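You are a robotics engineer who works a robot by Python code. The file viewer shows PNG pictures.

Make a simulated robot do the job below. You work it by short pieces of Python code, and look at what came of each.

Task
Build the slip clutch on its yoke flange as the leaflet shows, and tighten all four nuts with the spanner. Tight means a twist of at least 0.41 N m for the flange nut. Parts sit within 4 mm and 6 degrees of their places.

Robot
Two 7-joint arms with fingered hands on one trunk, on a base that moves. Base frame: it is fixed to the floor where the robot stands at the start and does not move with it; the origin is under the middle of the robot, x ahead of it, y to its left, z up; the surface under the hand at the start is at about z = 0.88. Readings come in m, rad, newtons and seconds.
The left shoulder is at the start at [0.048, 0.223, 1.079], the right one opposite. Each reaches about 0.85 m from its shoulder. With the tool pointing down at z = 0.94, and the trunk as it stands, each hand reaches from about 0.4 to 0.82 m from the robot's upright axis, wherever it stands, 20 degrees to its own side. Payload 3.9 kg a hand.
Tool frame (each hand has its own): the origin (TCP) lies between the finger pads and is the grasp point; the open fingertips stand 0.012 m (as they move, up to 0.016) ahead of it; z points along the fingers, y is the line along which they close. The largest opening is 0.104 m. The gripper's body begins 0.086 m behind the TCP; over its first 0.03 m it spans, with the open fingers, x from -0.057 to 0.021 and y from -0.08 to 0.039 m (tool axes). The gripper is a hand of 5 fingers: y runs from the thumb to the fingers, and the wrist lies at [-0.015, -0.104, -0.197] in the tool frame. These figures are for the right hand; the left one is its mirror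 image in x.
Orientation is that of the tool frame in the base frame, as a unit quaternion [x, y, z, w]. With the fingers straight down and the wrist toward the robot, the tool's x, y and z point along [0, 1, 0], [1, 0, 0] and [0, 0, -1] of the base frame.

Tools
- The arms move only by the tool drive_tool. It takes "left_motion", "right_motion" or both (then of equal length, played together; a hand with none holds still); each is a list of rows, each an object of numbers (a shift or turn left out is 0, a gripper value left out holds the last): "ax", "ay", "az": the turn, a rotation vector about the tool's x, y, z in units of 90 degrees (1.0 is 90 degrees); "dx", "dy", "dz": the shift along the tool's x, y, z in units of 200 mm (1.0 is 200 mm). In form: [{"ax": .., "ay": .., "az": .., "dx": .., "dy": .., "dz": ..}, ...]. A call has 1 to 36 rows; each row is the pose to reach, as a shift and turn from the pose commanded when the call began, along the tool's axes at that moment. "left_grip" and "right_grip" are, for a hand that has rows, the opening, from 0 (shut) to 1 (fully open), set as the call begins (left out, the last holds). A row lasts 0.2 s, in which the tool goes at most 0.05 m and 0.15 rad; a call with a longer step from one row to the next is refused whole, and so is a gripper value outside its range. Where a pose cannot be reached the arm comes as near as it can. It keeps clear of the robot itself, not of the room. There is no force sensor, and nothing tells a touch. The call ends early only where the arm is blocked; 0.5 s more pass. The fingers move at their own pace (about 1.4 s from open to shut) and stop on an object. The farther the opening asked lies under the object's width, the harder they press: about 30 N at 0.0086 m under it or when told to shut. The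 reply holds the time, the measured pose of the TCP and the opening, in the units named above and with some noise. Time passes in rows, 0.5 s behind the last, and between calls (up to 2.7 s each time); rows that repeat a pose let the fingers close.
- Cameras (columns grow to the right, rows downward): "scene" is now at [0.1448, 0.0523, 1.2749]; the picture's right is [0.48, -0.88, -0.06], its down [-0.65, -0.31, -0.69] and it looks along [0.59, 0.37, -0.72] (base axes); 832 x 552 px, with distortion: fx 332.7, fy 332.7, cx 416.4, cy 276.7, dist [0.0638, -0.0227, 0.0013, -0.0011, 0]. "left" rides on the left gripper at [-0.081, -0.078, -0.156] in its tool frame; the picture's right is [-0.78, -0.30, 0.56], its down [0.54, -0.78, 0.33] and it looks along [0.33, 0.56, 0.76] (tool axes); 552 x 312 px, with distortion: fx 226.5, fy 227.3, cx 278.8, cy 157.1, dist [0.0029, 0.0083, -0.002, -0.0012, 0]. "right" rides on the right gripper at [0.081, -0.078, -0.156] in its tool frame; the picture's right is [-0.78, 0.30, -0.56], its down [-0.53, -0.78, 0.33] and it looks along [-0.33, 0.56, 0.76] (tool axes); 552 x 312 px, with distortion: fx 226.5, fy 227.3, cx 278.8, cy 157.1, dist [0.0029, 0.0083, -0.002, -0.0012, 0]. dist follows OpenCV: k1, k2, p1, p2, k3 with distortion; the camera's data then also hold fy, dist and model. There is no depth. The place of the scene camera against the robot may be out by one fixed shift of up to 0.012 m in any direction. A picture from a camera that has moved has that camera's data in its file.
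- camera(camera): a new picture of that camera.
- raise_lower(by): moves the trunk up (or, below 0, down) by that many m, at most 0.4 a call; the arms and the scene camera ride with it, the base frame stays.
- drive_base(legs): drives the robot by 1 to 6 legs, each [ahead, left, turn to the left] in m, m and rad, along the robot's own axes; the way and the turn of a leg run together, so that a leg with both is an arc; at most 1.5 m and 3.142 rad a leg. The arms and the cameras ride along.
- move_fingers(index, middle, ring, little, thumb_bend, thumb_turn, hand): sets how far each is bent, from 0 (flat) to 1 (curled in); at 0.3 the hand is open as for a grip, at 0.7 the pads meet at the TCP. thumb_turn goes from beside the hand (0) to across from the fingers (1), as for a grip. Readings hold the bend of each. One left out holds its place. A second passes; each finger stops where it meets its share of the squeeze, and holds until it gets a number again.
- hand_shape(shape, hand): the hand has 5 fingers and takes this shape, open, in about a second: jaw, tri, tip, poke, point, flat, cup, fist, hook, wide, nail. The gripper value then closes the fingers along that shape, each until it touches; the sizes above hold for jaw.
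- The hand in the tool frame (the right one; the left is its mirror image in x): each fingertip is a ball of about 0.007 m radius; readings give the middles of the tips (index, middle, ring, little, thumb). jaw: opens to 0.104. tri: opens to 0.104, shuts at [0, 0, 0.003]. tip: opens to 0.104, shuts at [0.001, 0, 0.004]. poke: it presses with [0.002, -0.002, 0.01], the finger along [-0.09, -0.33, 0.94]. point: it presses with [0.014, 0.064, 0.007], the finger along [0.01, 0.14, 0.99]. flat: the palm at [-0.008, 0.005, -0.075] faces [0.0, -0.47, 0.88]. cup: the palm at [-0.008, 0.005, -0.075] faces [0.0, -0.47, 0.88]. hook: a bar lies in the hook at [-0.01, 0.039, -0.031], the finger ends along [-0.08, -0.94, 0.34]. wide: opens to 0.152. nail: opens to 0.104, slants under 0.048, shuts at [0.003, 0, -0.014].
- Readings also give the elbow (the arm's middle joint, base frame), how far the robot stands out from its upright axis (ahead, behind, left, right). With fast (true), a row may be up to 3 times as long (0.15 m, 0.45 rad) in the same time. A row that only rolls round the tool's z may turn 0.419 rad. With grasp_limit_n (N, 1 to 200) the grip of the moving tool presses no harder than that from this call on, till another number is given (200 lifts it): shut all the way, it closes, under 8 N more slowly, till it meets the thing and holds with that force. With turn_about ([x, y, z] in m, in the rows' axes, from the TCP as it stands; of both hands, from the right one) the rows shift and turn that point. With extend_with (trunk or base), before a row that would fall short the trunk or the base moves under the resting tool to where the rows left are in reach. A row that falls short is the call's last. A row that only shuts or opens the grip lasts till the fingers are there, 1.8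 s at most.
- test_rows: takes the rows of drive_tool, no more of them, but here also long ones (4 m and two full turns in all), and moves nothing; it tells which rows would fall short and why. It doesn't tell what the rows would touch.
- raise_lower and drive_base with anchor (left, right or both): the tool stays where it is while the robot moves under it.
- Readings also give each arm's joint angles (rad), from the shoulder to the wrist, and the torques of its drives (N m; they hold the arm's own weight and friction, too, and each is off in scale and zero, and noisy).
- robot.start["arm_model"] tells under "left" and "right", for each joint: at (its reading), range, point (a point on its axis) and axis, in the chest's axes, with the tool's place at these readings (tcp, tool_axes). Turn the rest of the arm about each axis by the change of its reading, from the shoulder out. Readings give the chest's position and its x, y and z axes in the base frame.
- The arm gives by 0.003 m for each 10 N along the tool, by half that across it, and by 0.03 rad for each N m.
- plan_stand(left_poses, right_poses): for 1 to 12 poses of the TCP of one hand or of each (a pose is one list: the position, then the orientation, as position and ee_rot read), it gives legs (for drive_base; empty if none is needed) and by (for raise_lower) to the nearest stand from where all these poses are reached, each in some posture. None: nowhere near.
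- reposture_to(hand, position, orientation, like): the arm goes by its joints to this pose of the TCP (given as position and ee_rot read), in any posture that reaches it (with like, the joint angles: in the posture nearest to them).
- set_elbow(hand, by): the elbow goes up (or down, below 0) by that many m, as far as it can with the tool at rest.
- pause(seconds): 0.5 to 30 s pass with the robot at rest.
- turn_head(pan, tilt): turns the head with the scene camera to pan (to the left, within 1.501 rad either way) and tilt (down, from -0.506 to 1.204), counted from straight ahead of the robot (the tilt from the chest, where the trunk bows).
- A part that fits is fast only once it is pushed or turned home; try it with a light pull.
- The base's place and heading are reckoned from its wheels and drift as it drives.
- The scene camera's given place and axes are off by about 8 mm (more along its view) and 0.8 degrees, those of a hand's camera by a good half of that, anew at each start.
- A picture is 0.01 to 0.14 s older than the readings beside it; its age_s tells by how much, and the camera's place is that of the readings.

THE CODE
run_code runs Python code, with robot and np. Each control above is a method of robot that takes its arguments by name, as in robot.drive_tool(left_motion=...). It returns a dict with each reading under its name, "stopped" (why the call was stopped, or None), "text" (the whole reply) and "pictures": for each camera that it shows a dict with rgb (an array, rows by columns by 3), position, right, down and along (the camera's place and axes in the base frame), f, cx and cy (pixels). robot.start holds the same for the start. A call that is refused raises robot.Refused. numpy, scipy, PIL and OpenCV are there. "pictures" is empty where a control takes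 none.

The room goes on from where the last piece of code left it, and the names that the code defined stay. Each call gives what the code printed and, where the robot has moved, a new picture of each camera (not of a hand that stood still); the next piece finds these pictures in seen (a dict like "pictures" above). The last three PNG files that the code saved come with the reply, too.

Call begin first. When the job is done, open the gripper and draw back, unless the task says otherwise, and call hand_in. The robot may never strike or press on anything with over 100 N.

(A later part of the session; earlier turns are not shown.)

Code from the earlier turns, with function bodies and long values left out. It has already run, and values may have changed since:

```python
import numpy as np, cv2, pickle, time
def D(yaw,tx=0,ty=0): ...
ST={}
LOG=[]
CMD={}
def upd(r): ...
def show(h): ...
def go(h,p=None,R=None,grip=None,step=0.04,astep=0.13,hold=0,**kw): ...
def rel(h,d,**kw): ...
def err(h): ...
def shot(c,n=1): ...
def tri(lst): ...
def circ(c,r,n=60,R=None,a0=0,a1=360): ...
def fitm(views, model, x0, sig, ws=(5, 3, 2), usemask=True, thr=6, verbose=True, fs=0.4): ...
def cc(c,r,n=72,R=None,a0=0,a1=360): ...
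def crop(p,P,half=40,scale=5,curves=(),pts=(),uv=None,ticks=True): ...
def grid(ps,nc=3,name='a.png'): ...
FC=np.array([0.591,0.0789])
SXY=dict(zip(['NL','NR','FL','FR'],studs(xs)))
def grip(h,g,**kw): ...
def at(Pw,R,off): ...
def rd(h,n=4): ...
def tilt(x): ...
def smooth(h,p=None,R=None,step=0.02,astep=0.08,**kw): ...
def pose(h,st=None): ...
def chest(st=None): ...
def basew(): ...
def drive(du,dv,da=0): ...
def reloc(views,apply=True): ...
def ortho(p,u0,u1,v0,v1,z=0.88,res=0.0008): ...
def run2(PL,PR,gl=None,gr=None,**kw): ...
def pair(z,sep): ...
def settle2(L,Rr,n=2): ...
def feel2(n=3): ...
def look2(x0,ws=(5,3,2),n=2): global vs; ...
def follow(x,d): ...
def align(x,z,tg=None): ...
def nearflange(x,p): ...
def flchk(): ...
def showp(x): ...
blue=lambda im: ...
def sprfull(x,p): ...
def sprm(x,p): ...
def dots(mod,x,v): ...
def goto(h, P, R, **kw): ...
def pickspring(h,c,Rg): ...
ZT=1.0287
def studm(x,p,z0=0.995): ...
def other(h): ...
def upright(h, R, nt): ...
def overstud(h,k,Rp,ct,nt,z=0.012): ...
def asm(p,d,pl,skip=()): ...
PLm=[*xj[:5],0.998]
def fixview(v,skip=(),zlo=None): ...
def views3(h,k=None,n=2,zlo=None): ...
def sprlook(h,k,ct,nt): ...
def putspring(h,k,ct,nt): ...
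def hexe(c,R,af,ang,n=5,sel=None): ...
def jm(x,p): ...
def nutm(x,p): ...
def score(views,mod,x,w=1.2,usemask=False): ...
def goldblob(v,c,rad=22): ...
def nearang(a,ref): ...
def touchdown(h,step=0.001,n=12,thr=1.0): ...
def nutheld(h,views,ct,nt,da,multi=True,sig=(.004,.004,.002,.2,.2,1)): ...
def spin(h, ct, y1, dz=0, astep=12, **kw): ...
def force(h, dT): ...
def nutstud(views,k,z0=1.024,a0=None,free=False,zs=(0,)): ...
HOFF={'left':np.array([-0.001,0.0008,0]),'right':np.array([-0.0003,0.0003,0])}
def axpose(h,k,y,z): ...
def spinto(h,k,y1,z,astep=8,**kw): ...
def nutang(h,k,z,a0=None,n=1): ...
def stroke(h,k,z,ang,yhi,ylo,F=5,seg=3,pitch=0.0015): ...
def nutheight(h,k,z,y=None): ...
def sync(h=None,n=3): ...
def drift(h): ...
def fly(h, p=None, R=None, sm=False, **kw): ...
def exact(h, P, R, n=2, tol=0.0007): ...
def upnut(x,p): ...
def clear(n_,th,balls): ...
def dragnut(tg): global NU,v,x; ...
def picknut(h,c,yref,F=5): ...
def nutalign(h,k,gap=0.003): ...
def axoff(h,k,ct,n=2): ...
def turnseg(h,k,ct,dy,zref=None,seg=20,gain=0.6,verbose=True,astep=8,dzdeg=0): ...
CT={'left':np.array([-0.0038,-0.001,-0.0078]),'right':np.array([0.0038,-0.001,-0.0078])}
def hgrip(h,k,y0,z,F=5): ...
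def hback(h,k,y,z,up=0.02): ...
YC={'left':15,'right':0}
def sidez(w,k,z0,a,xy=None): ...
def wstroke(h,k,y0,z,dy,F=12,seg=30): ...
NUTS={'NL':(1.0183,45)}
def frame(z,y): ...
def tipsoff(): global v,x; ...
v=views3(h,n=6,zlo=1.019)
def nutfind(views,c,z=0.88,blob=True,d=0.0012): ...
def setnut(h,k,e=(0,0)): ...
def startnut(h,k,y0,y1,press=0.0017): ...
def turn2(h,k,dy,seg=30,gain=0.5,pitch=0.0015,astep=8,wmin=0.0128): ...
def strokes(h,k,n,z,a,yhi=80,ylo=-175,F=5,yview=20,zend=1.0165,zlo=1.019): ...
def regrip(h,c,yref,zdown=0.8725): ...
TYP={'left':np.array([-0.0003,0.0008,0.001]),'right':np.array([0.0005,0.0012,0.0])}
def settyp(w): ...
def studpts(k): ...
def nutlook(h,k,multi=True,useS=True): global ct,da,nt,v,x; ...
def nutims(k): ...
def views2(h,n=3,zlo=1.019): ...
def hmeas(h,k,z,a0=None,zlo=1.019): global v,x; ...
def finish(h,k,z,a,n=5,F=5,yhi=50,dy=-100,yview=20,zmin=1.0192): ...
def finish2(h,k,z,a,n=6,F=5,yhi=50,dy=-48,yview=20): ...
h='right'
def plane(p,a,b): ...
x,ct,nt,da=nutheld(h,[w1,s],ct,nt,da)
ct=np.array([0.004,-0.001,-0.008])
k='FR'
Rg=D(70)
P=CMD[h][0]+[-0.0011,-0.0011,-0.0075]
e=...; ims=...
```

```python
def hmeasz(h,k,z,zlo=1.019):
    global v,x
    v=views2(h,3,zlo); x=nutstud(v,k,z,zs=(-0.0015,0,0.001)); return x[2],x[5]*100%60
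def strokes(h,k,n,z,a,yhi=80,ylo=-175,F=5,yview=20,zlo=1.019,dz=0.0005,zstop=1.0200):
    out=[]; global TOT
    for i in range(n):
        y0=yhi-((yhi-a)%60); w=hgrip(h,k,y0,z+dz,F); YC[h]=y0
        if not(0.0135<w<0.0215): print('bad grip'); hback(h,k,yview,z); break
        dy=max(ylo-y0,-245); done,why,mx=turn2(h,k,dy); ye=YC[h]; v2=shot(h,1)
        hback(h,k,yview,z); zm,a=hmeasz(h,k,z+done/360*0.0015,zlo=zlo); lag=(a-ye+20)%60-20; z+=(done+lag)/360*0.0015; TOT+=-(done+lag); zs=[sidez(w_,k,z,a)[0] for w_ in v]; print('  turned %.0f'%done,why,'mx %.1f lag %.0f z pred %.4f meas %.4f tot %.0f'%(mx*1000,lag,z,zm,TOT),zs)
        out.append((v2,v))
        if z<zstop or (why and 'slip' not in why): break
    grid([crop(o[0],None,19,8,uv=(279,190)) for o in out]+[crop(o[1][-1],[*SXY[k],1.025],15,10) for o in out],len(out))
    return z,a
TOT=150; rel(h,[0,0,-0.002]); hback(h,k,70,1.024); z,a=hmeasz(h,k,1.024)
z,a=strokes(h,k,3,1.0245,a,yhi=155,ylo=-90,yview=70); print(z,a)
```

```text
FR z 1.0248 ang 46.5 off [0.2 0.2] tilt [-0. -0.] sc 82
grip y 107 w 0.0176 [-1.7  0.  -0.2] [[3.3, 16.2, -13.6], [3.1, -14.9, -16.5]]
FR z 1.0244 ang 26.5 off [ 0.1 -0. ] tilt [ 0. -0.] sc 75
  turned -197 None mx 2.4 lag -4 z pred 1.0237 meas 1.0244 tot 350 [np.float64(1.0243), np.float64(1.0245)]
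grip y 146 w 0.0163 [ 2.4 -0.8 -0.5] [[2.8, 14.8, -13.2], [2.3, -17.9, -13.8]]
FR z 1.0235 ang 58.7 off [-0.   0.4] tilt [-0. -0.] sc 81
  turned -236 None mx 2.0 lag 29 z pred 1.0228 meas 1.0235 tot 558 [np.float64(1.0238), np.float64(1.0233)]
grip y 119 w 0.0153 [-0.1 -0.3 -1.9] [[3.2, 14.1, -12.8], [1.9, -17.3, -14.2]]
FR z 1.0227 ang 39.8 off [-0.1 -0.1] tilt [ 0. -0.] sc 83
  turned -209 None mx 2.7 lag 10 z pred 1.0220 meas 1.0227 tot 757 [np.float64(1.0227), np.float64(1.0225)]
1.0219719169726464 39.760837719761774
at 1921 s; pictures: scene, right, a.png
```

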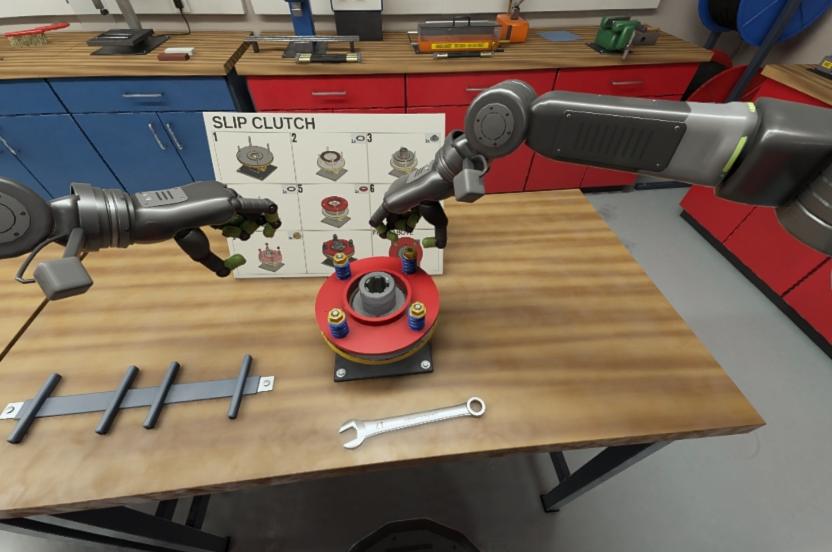

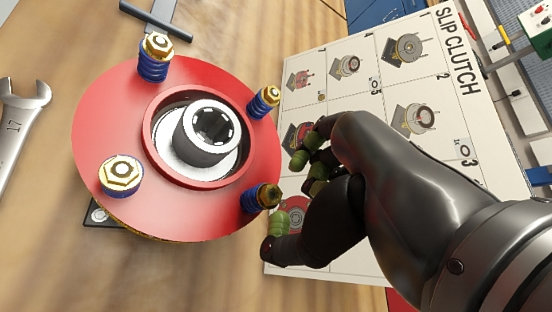

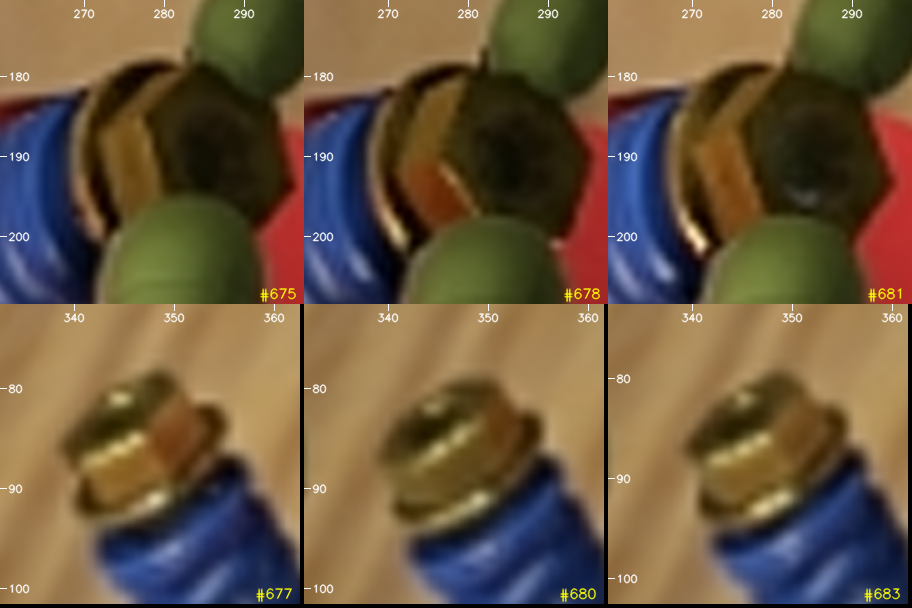

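```python
z,a=strokes(h,k,4,z+0.0003,a,yhi=162,ylo=-85,yview=70,zstop=1.0192); print(z,a)
```

```text
grip y 160 w 0.0148 [-0.2  0.5 -1.7] [[3.4, 15.0, -13.2], [3.0, -16.0, -16.0]]
FR z 1.0226 ang 43.6 off [0.2 1.5] tilt [-0. -0.] sc 76
  turned -245 None mx 2.8 lag 9 z pred 1.0213 meas 1.0226 tot 993 [np.float64(1.0242), np.float64(1.0215)]
grip y 104 w 0.0165 [-0.5 -0.8 -1.2] [[3.6, 15.3, -12.6], [1.9, -17.7, -15.4]]
FR z 1.0209 ang 48.3 off [0.1 0.1] tilt [ 0. -0.] sc 80
  turned -189 None mx 2.4 lag 13 z pred 1.0206 meas 1.0209 tot 1168 [np.float64(1.0211), np.float64(1.0208)]
grip y 108 w 0.0179 [ 1.   0.8 -0. ] [[3.2, 15.5, -13.0], [2.6, -16.7, -15.5]]
FR z 1.0202 ang 57.2 off [-0.1 -0. ] tilt [-0. -0.] sc 79
  turned -193 None mx 2.5 lag 22 z pred 1.0198 meas 1.0202 tot 1339 [np.float64(1.0203), np.float64(1.02)]
grip y 117 w 0.0124 [-0.2  0.3 -2.6] [[2.5, 13.2, -13.6], [3.0, -15.0, -16.1]]
bad grip
1.0198444915124762 57.178727278898684
at 2000 s; pictures: scene, a.png
```

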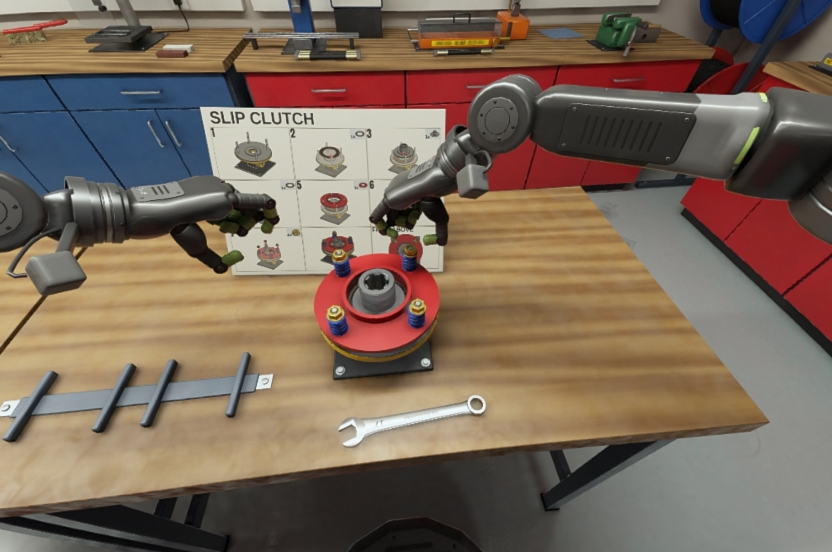

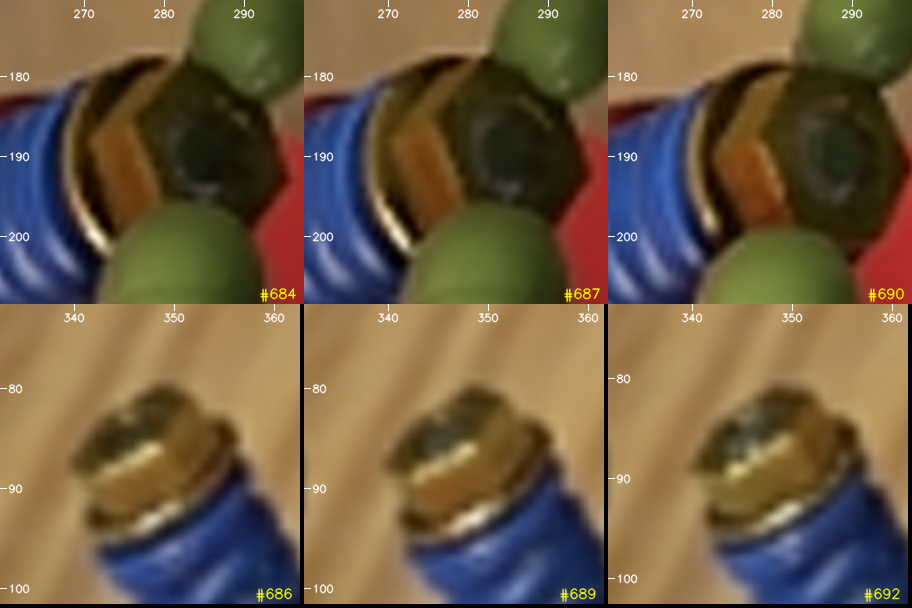

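```python
def hgrip(h,k,y0,z,F=5):
    ct=CT[h]; R=D(y0); P=at(np.array([*SXY[k],z])+HOFF[h],R,ct)
    a,b=drift(h)
    if a>2.5 or b>0.7: sync(h)
    go(h,P+[0,0,0.012],R,step=0.02); go(h,P,R,step=0.005)
    for i in range(4):
        sync(h,2); e=(P-CMD[h][0])*1000
        if abs(e[2])<0.7 and np.linalg.norm(e[:2])<1.6 or i==3: break
        go(h,P,R,step=0.005)
    grip(h,0.0,grasp_limit_n=F,hold=1); T,w,_,_=rd(h,2); print('grip y %.0f w %.4f'%(y0,w),e.round(1),(T[[0,4]]*1000).round(1).tolist()); return w
z,a=hmeasz(h,k,z); z,a=strokes(h,k,2,1.0200,a,yhi=125,ylo=-70,yview=70,zstop=1.0189,dz=0.0002); print(z,a)
```

```text
FR z 1.0202 ang 57.0 off [0.1 0. ] tilt [-0.  0.] sc 75
grip y 117 w 0.0169 [ 0.6 -0.9  0. ] [[2.8, 14.7, -13.6], [3.0, -18.3, -14.9]]
FR z 1.0191 ang 56.4 off [ 0.4 -0.1] tilt [ 0. -0.] sc 81
  turned -187 None mx 1.2 lag 6 z pred 1.0192 meas 1.0191 tot 1520 [np.float64(1.0193), np.float64(1.0193)]
grip y 116 w 0.0178 [-0.5  1.  -0.2] [[3.2, 15.6, -13.2], [3.1, -17.3, -15.2]]
FR z 1.0187 ang 57.1 off [ 0.4 -0.1] tilt [-0.  0.] sc 83
  turned -186 None mx 1.6 lag 7 z pred 1.0185 meas 1.0187 tot 1699 [np.float64(1.0191), np.float64(1.0188)]
1.0185007891563418 57.143007221721916
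at 2042 s; pictures: scene, right, a.png
```

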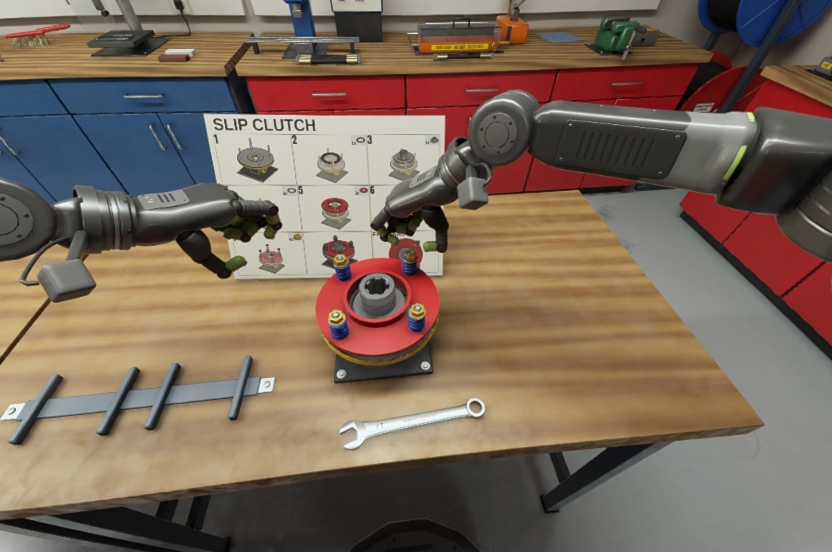

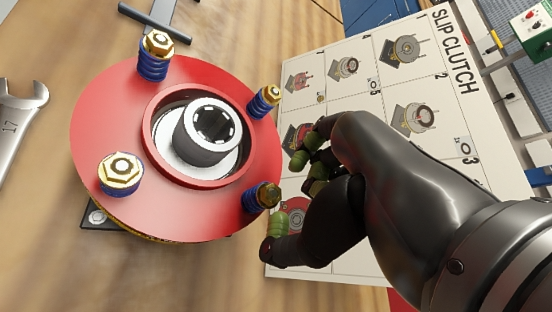

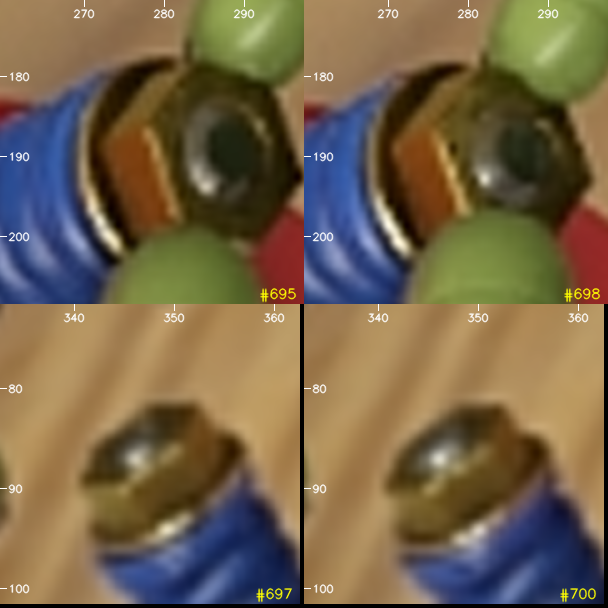

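```python
a=finish2(h,k,1.0187,a,yhi=100,yview=70,dy=-48)
```

```text
grip y 57 w 0.0146 [ 0.3 -0.5 -1.9] [[2.8, 15.2, -12.7], [2.8, -16.0, -16.1]]
FR ang 40.5 sc 46 off [0.4 0.2] fix [0.8 1.3 1. ]
  hand -48 nut -17 w 0.0084 slip w 0.0084
grip y 40 w 0.0139 [ 0.3 -1.3 -0.5] [[3.8, 14.5, -14.4], [2.5, -15.5, -16.4]]
FR ang 42.3 sc 46 off [0.5 0.2] fix [1.  0.4 0.7]
  hand -48 nut 2 w 0.0114 None
total 14.870438925528497
at 2068 s; pictures: scene, a.png
```

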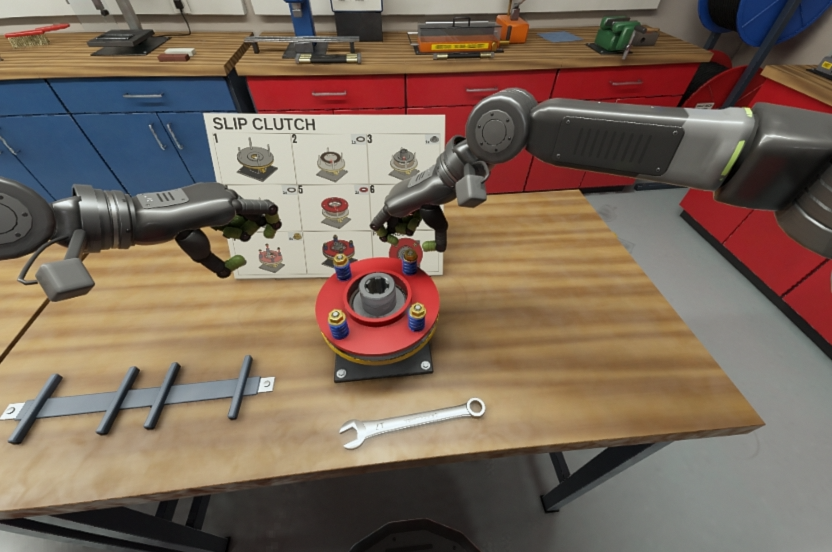

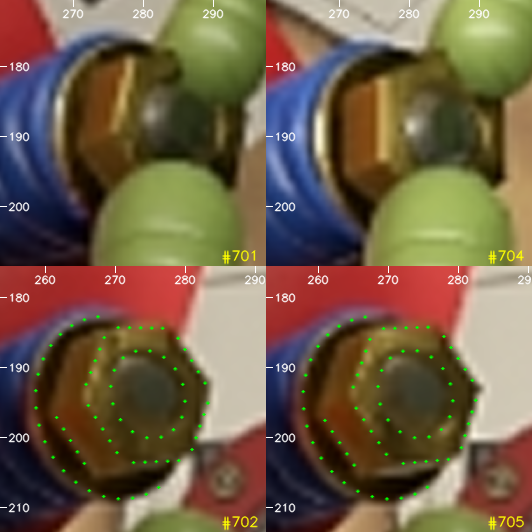

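```python
NUTS['FR']=(1.0183,42)
fly('right',pose('right')[0]+[0,-0.02,0.05],step=0.02); fly('right',[0.62,-0.12,1.10],D(20)); fly('left',[0.62,0.30,1.10],D(-50,-25))
drive(-0.12,0.0); upd(robot.turn_head(pan=0.0,tilt=0.85)); s=shot('scene',3); reloc([s,shot('right',2),shot('left',2)]); sync(); print(basew(),chest()[0])
fly('right',[0.48,-0.07,1.04],D(10)); fly('right',[0.47,-0.06,0.97],D(10)); w1=shot('right',5); s=shot('scene',5); show('right')
grid([ortho(w1,0.39,0.49,-0.11,0.17,z=0.885,res=0.00025),ortho(s,0.39,0.49,-0.11,0.17,z=0.885,res=0.00025)],1)
```

```text
drive None [ 0.0319  0.0538 -0.0058]
reloc mm [ 1.3606 -0.2447] deg 0.024869971025785708 [183, 82, 25] 0.23255112754085872
[ 0.0334  0.0534 -0.0053] [0.0105 0.0561 1.2062]
right p [ 0.4702 -0.0635  0.9718] yaw 10.2 z [ 0.0053 -0.0059 -1.    ] w 0.0372 q [ 1.89  0.72 -2.05  2.17  0.91 -1.07  1.5 ] elb [ 0.291 -0.367  1.273]
at 2077 s; pictures: scene, right, left, a.png
```

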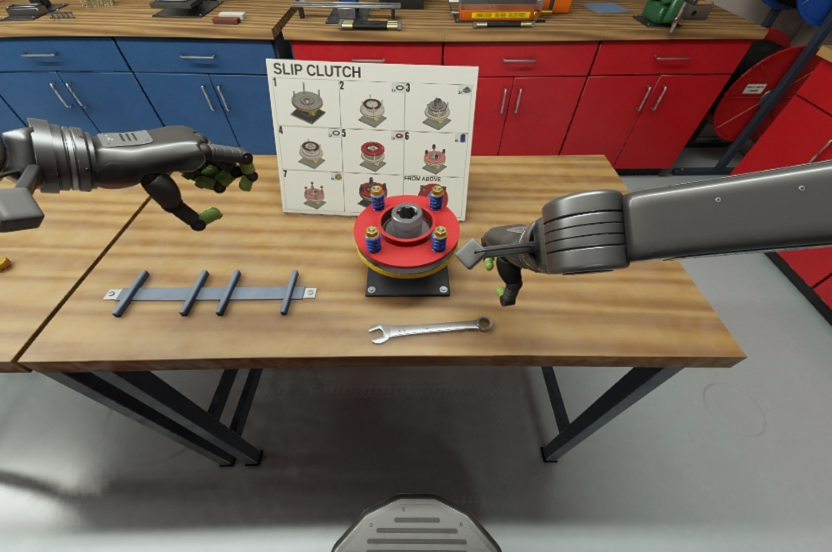

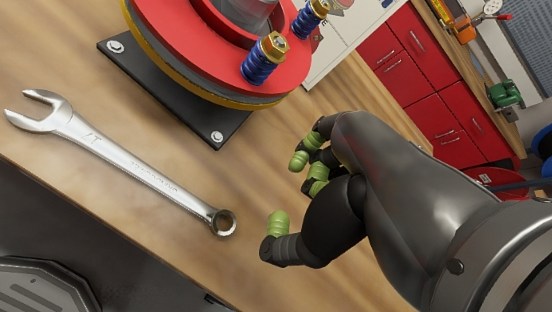

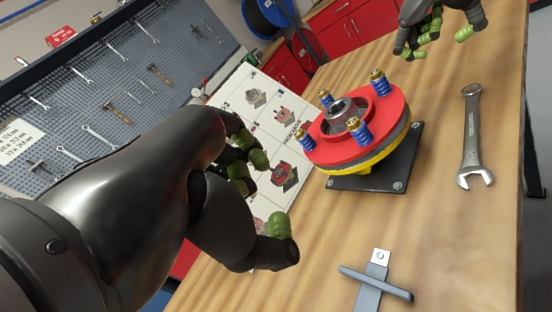

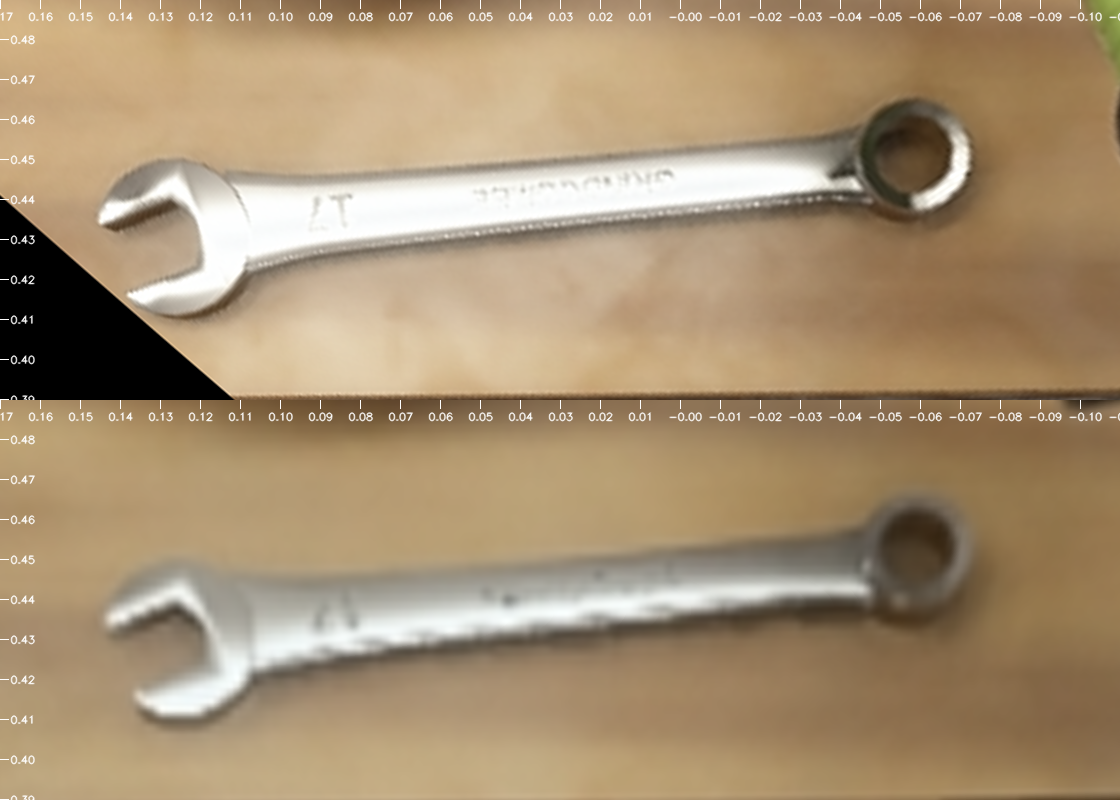

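```python
h='right'; RC=np.array([0.4505,-0.059,0.886]); vs=[w1]
fly(h,[0.50,-0.13,0.96],D(30)); fly(h,[0.51,-0.125,0.895],D(30),step=0.015); vs.append(shot(h,6))
fly(h,[0.51,-0.14,0.96],D(30),step=0.02)
R=D(20,0,38); print((R@[0.081,-0.078,-0.156]).round(3),(R@[-0.015,-0.104,-0.197]).round(3))
R=D(20,0,-45); print((R@[0.081,-0.078,-0.156]).round(3),(R@[-0.015,-0.104,-0.197]).round(3))
grid([crop(w,RC,30,8) for w in vs],2)
```

```text
[-0.062 -0.057  0.173] [-0.052 -0.161  0.146]
[-0.131  0.131  0.053] [-0.142  0.085  0.15 ]
at 2082 s; pictures: scene, right, a.png
```

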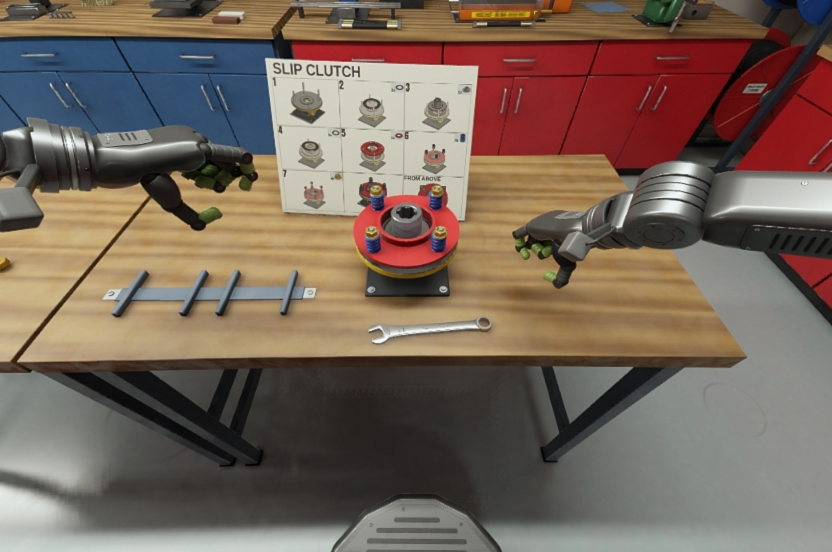

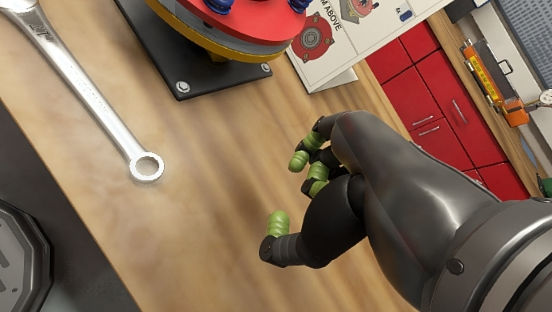

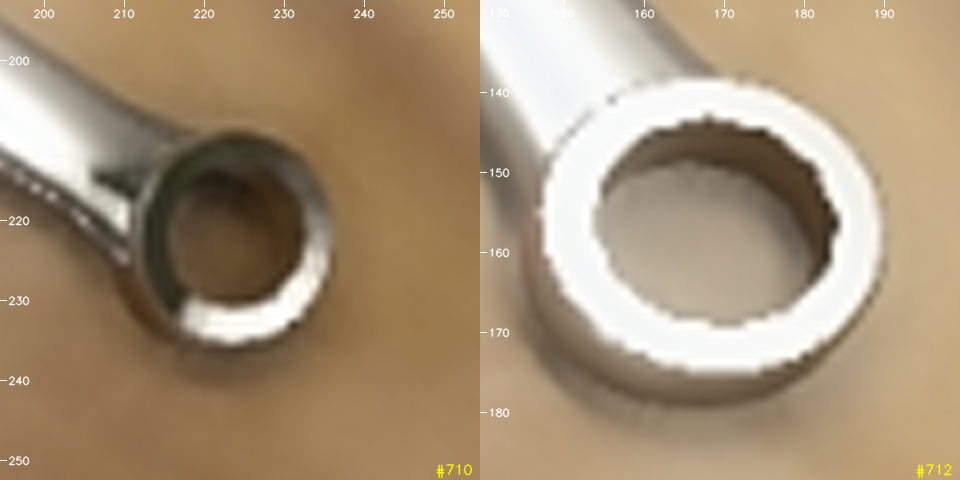

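```python
w3=shot(h,6); fly(h,[0.47,-0.13,0.93],D(75,-30),step=0.02); w4=shot(h,6)
def ringm(x,p): R=tilt(x[3:5]); return [cc(x[:3],x[5],36,R),cc(x[:3],x[6],30,R)]
VS=[LOG[712],w3,w4]
c0=tri([(LOG[712],(168.5,156.5)),(LOG[710],(224,222)),(w3,(147,167))]); print(c0)
xr=fitm(VS[:2],ringm,[*c0[0],0,0,0.0143,0.0098],[.01,.01,.01,.3,.3,.01,.01],ws=(3,2,1.5))
grid([crop(w,xr[:3],30,8,dots(ringm,xr,w)) for w in VS],3); grid([ortho(LOG[712],0.43,0.472,-0.08,-0.03,z=xr[2],res=0.00007)],1,'b.png')
```

```text
(array([ 0.4504, -0.0571,  0.8877]), [array([ 0.9, -0.1]), array([-0.2, -0.2]), array([-1. ,  0.3])])
fit [ 0.456  -0.0531  0.8709  0.0196  0.0129  0.0152  0.0107] n 117 med 0.26 in 0.84
at 2084 s; pictures: scene, right, a.png, b.png
```

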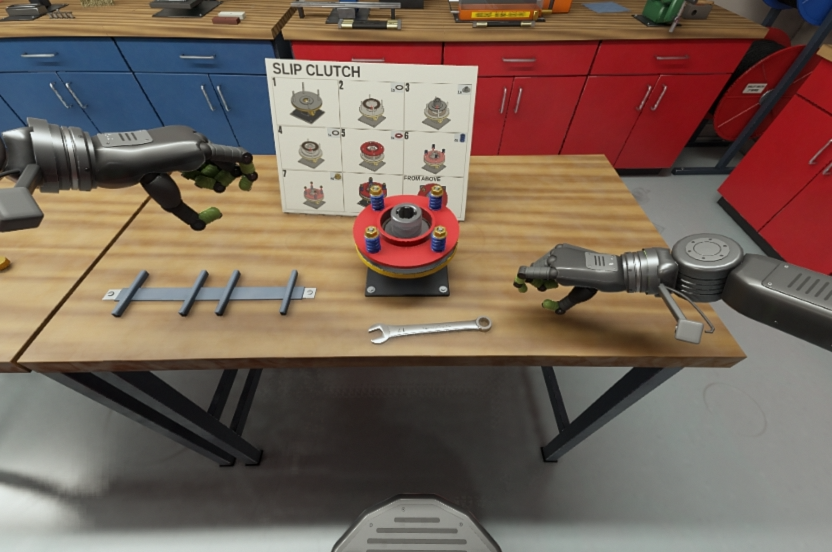

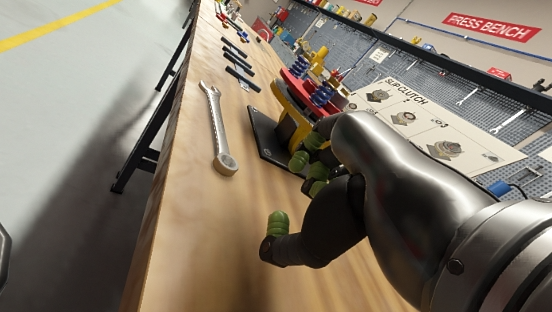

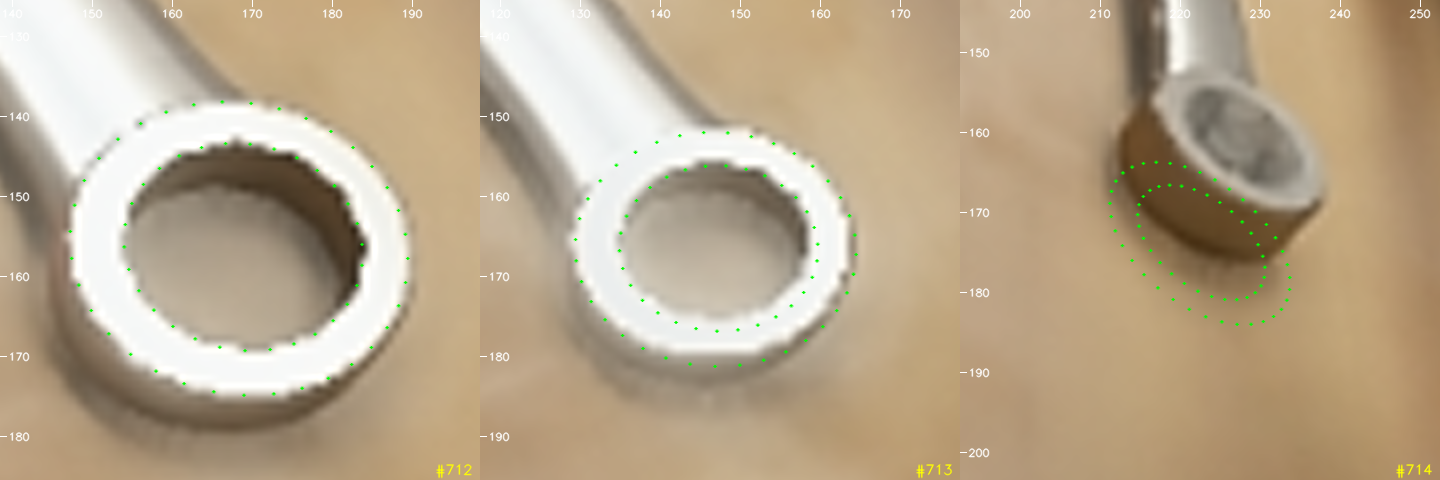

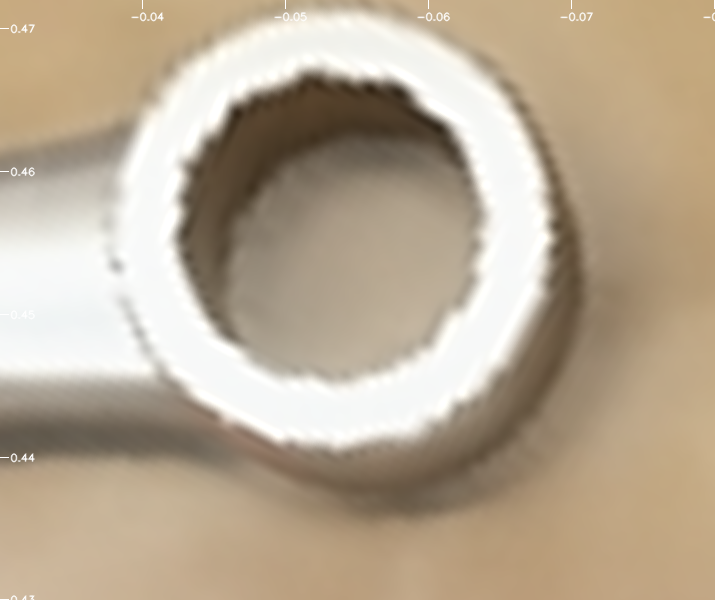

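```python
c0=tri([(LOG[712],(168.5,156.5)),(LOG[710],(224,222)),(w3,(147,166)),(w4,(227.5,161))]); print(c0)
xr=fitm(VS,ringm,[*c0[0],0,0,0.0138,0.0098],[.003,.003,.003,.3,.3,.01,.01],ws=(3,2,1.5))
ims=[crop(w,xr[:3],30,8,dots(ringm,xr,w)+[circ([*xr[:2],0.88],xr[5],30)]) for w in VS]; grid(ims,3)
fly(h,[0.47,-0.1,0.99],D(20),step=0.02); fly(h,[0.455,0.05,0.975],D(20),step=0.02); fly(h,[0.45,0.06,0.92],D(20),step=0.02); w5=shot(h,6); show(h)
grid([ortho(LOG[712],0.432,0.468,-0.076,-0.036,z=xr[2],res=0.00007),ortho(w5,0.405,0.455,0.10,0.15,z=0.887,res=0.0001)],2,'b.png')
```

```text
(array([ 0.4494, -0.0572,  0.8915]), [array([ 0.6, -1.1]), array([0.7, 0.3]), array([-1.7,  0.7]), array([0.3, 1.1])])
fit [ 0.4495 -0.0578  0.8909 -0.0025 -0.0309  0.0135  0.0096] n 131 med 0.20 in 0.83
STOP stopped in row 3 (right hand): the arm was blocked; the commanded pose is now the measured one ['stopped in row 3 (right hand): the arm was blocked; the commanded pose is now the measured one']
right p [0.4496 0.0626 0.9568] yaw 20.8 z [ 0.0746  0.0454 -0.9962] w 0.0365 q [ 1.66  0.44 -1.85  2.12  0.74 -1.2   1.54] elb [ 0.344 -0.291  1.218]
at 2090 s; pictures: scene, right, a.png, b.png
```

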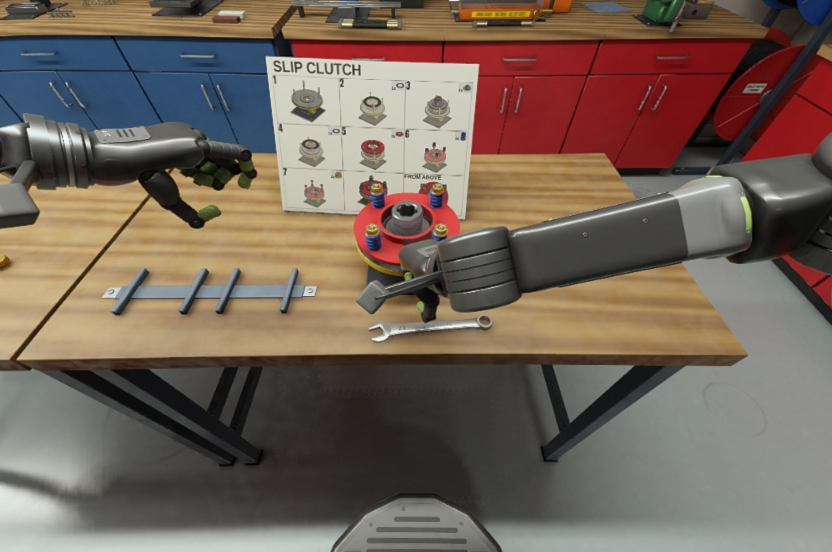

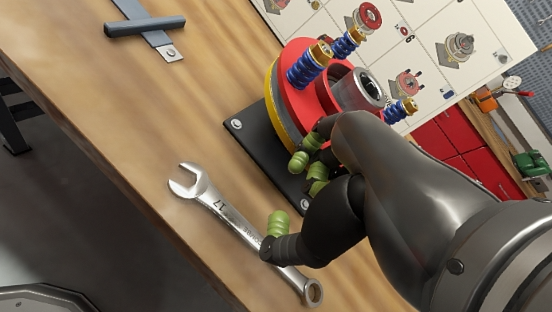

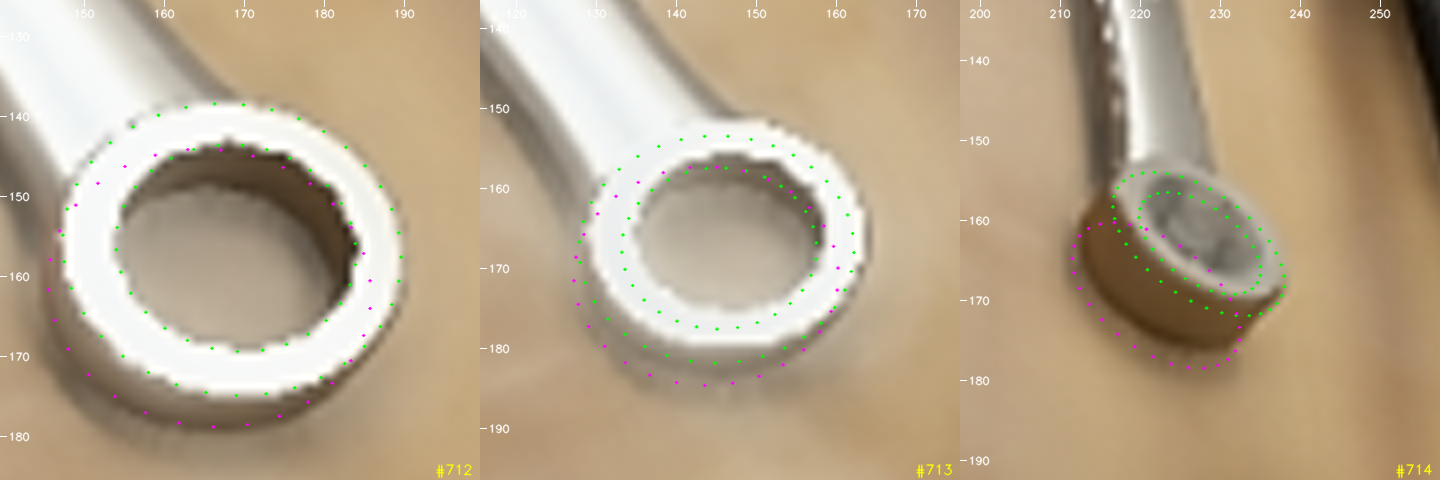

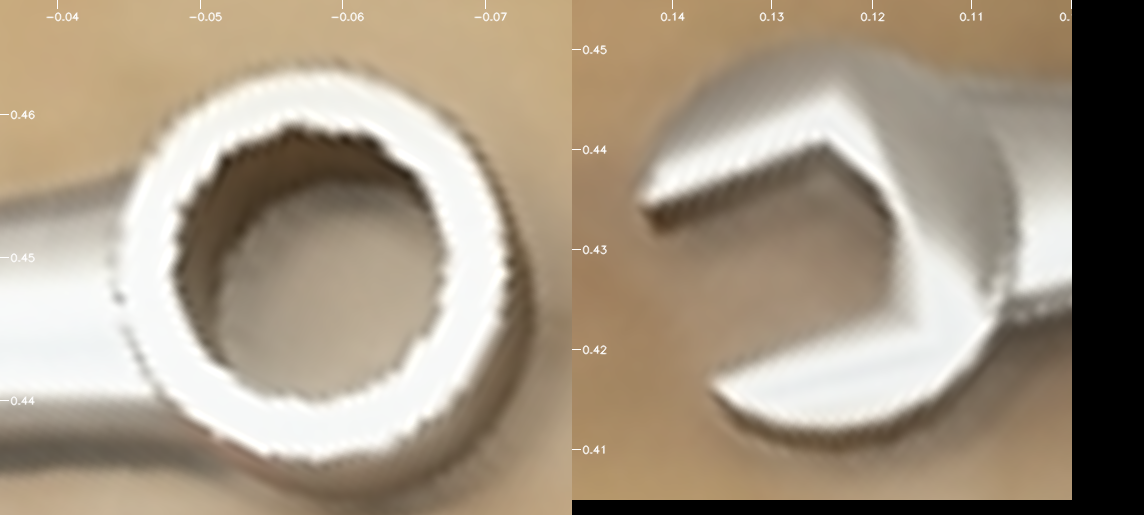

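```python
print(np.round(ST['right_joint torques'],1)); sync(h); p0,R0=CMD[h]; go(h,p0+[-0.02,0,0.008],R0,step=0.008); fly(h,[0.425,0.05,1.03],D(20),step=0.02); print(np.round(ST['right_joint torques'],1))
fly(h,[0.47,-0.03,1.08],D(40)); v=views3(h,n=3,zlo=1.019)
grid([crop(w,[*FC,1.0],hf,sc,dots(lambda x,p:asm(p,x,PLm,()),np.zeros(3),w)) for w,hf,sc in zip(v,(120,70,70),(2.5,4,4))],3)
```

```text
[12.1  1.   2.4 -3.  -0.4 -0.8 -0.1]
[14.2 -0.3  5.8 -1.4 -0.8  0.1 -0.1]
fix [array([ 0.5, -0.5,  2.7]), array([ 1.3,  0.4, -0.5]), array([-4.1,  2.1,  0.4])]
at 2094 s; pictures: scene, right, a.png
```

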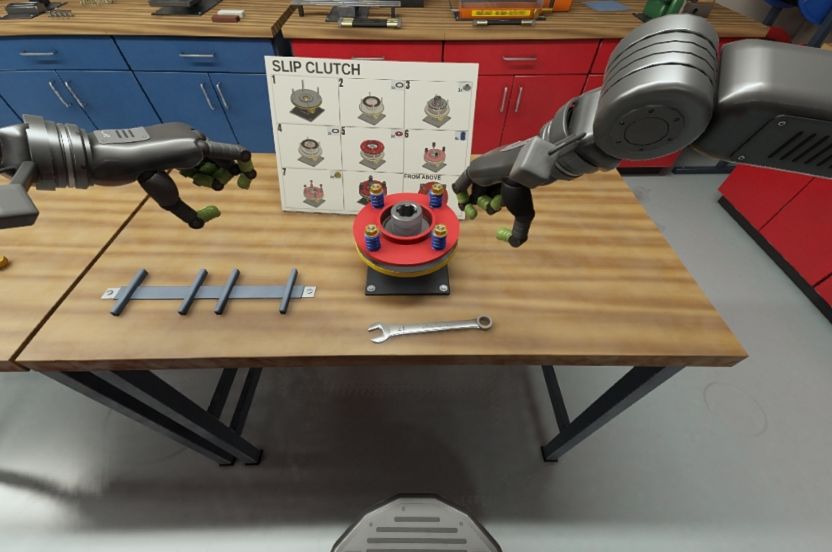

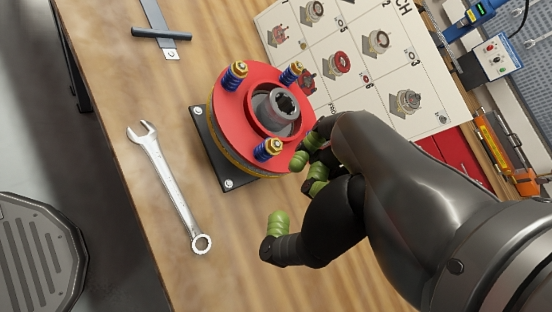

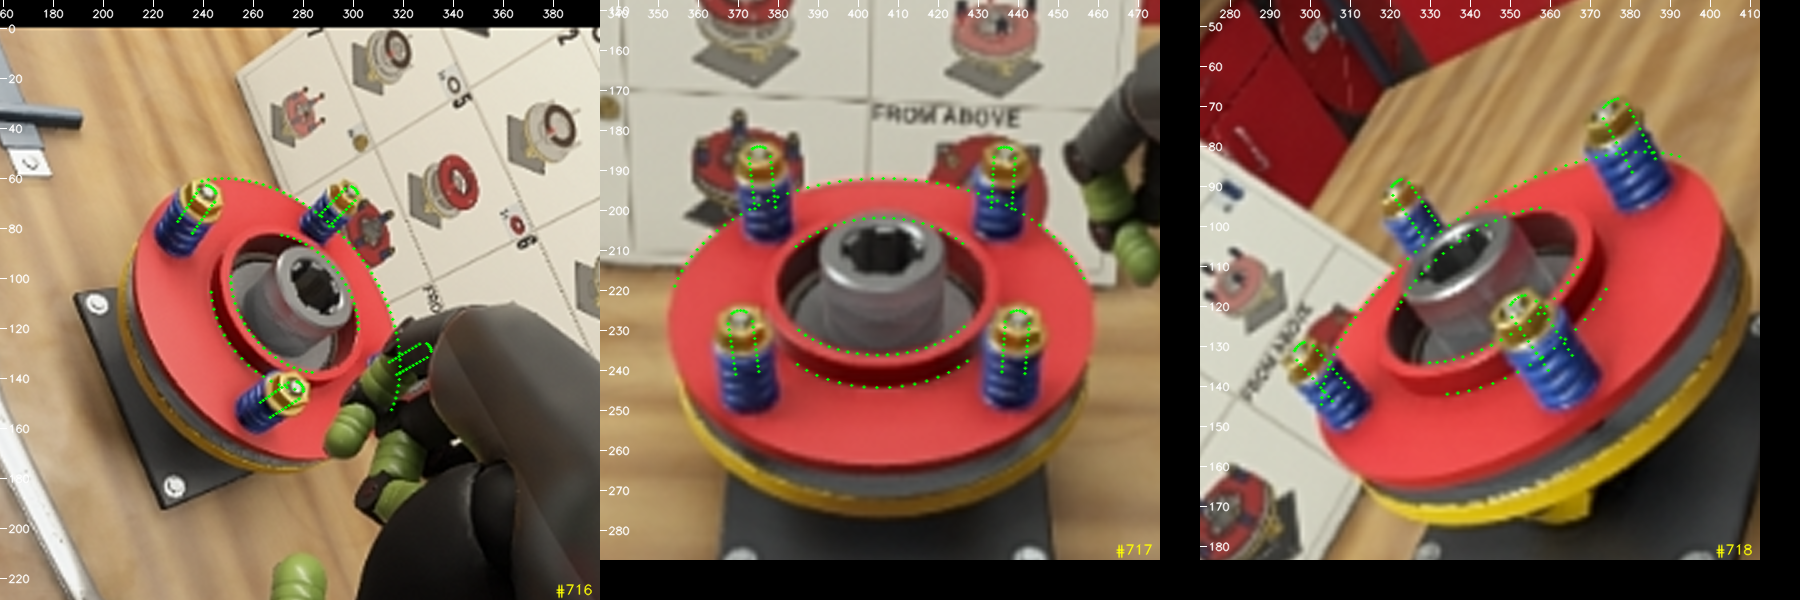

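```python
SP0=np.array([0.4495,-0.0578]); SPX=np.array([-0.1037,0.9946])
def sppt(s_,z=0.886): return np.array([*(SP0+SPX*s_),z])
G=sppt(0.098); Rg=D(6); off=np.array([0.003,-0.001,0]); grip(h,0.30,hold=1,grasp_limit_n=5)
fly(h,[0.41,0.03,1.05],Rg); fly(h,[0.41,0.036,0.90],Rg,step=0.012); print(err(h))
Pg=at([G[0],G[1],0.889],Rg,off); go(h,Pg,Rg,step=0.006); print(exact(h,Pg,Rg,1)); w6=shot(h,6); s=shot('scene',4); wl=shot('left',4); show(h)
grid([ortho(w6,0.40,0.48,-0.08,0.16,z=0.887,res=0.0002)],1); grid([crop(wl,G,(70,60),5),crop(s,G,(70,60),5)],2,'b.png')
```

```text
(array([ 1.6917, -0.4616, -0.2   ]), array([-0.1758, -0.1469, -0.0593]))
[ 1.2  1.1 -0.2]
right p [0.4394 0.0357 0.8892] yaw 5.9 z [ 0.002   0.0069 -1.    ] w 0.0312 q [ 1.6   0.38 -1.99  2.07  0.7  -1.31  1.83] elb [ 0.355 -0.276  1.198]
at 2102 s; pictures: scene, right, a.png, b.png
```

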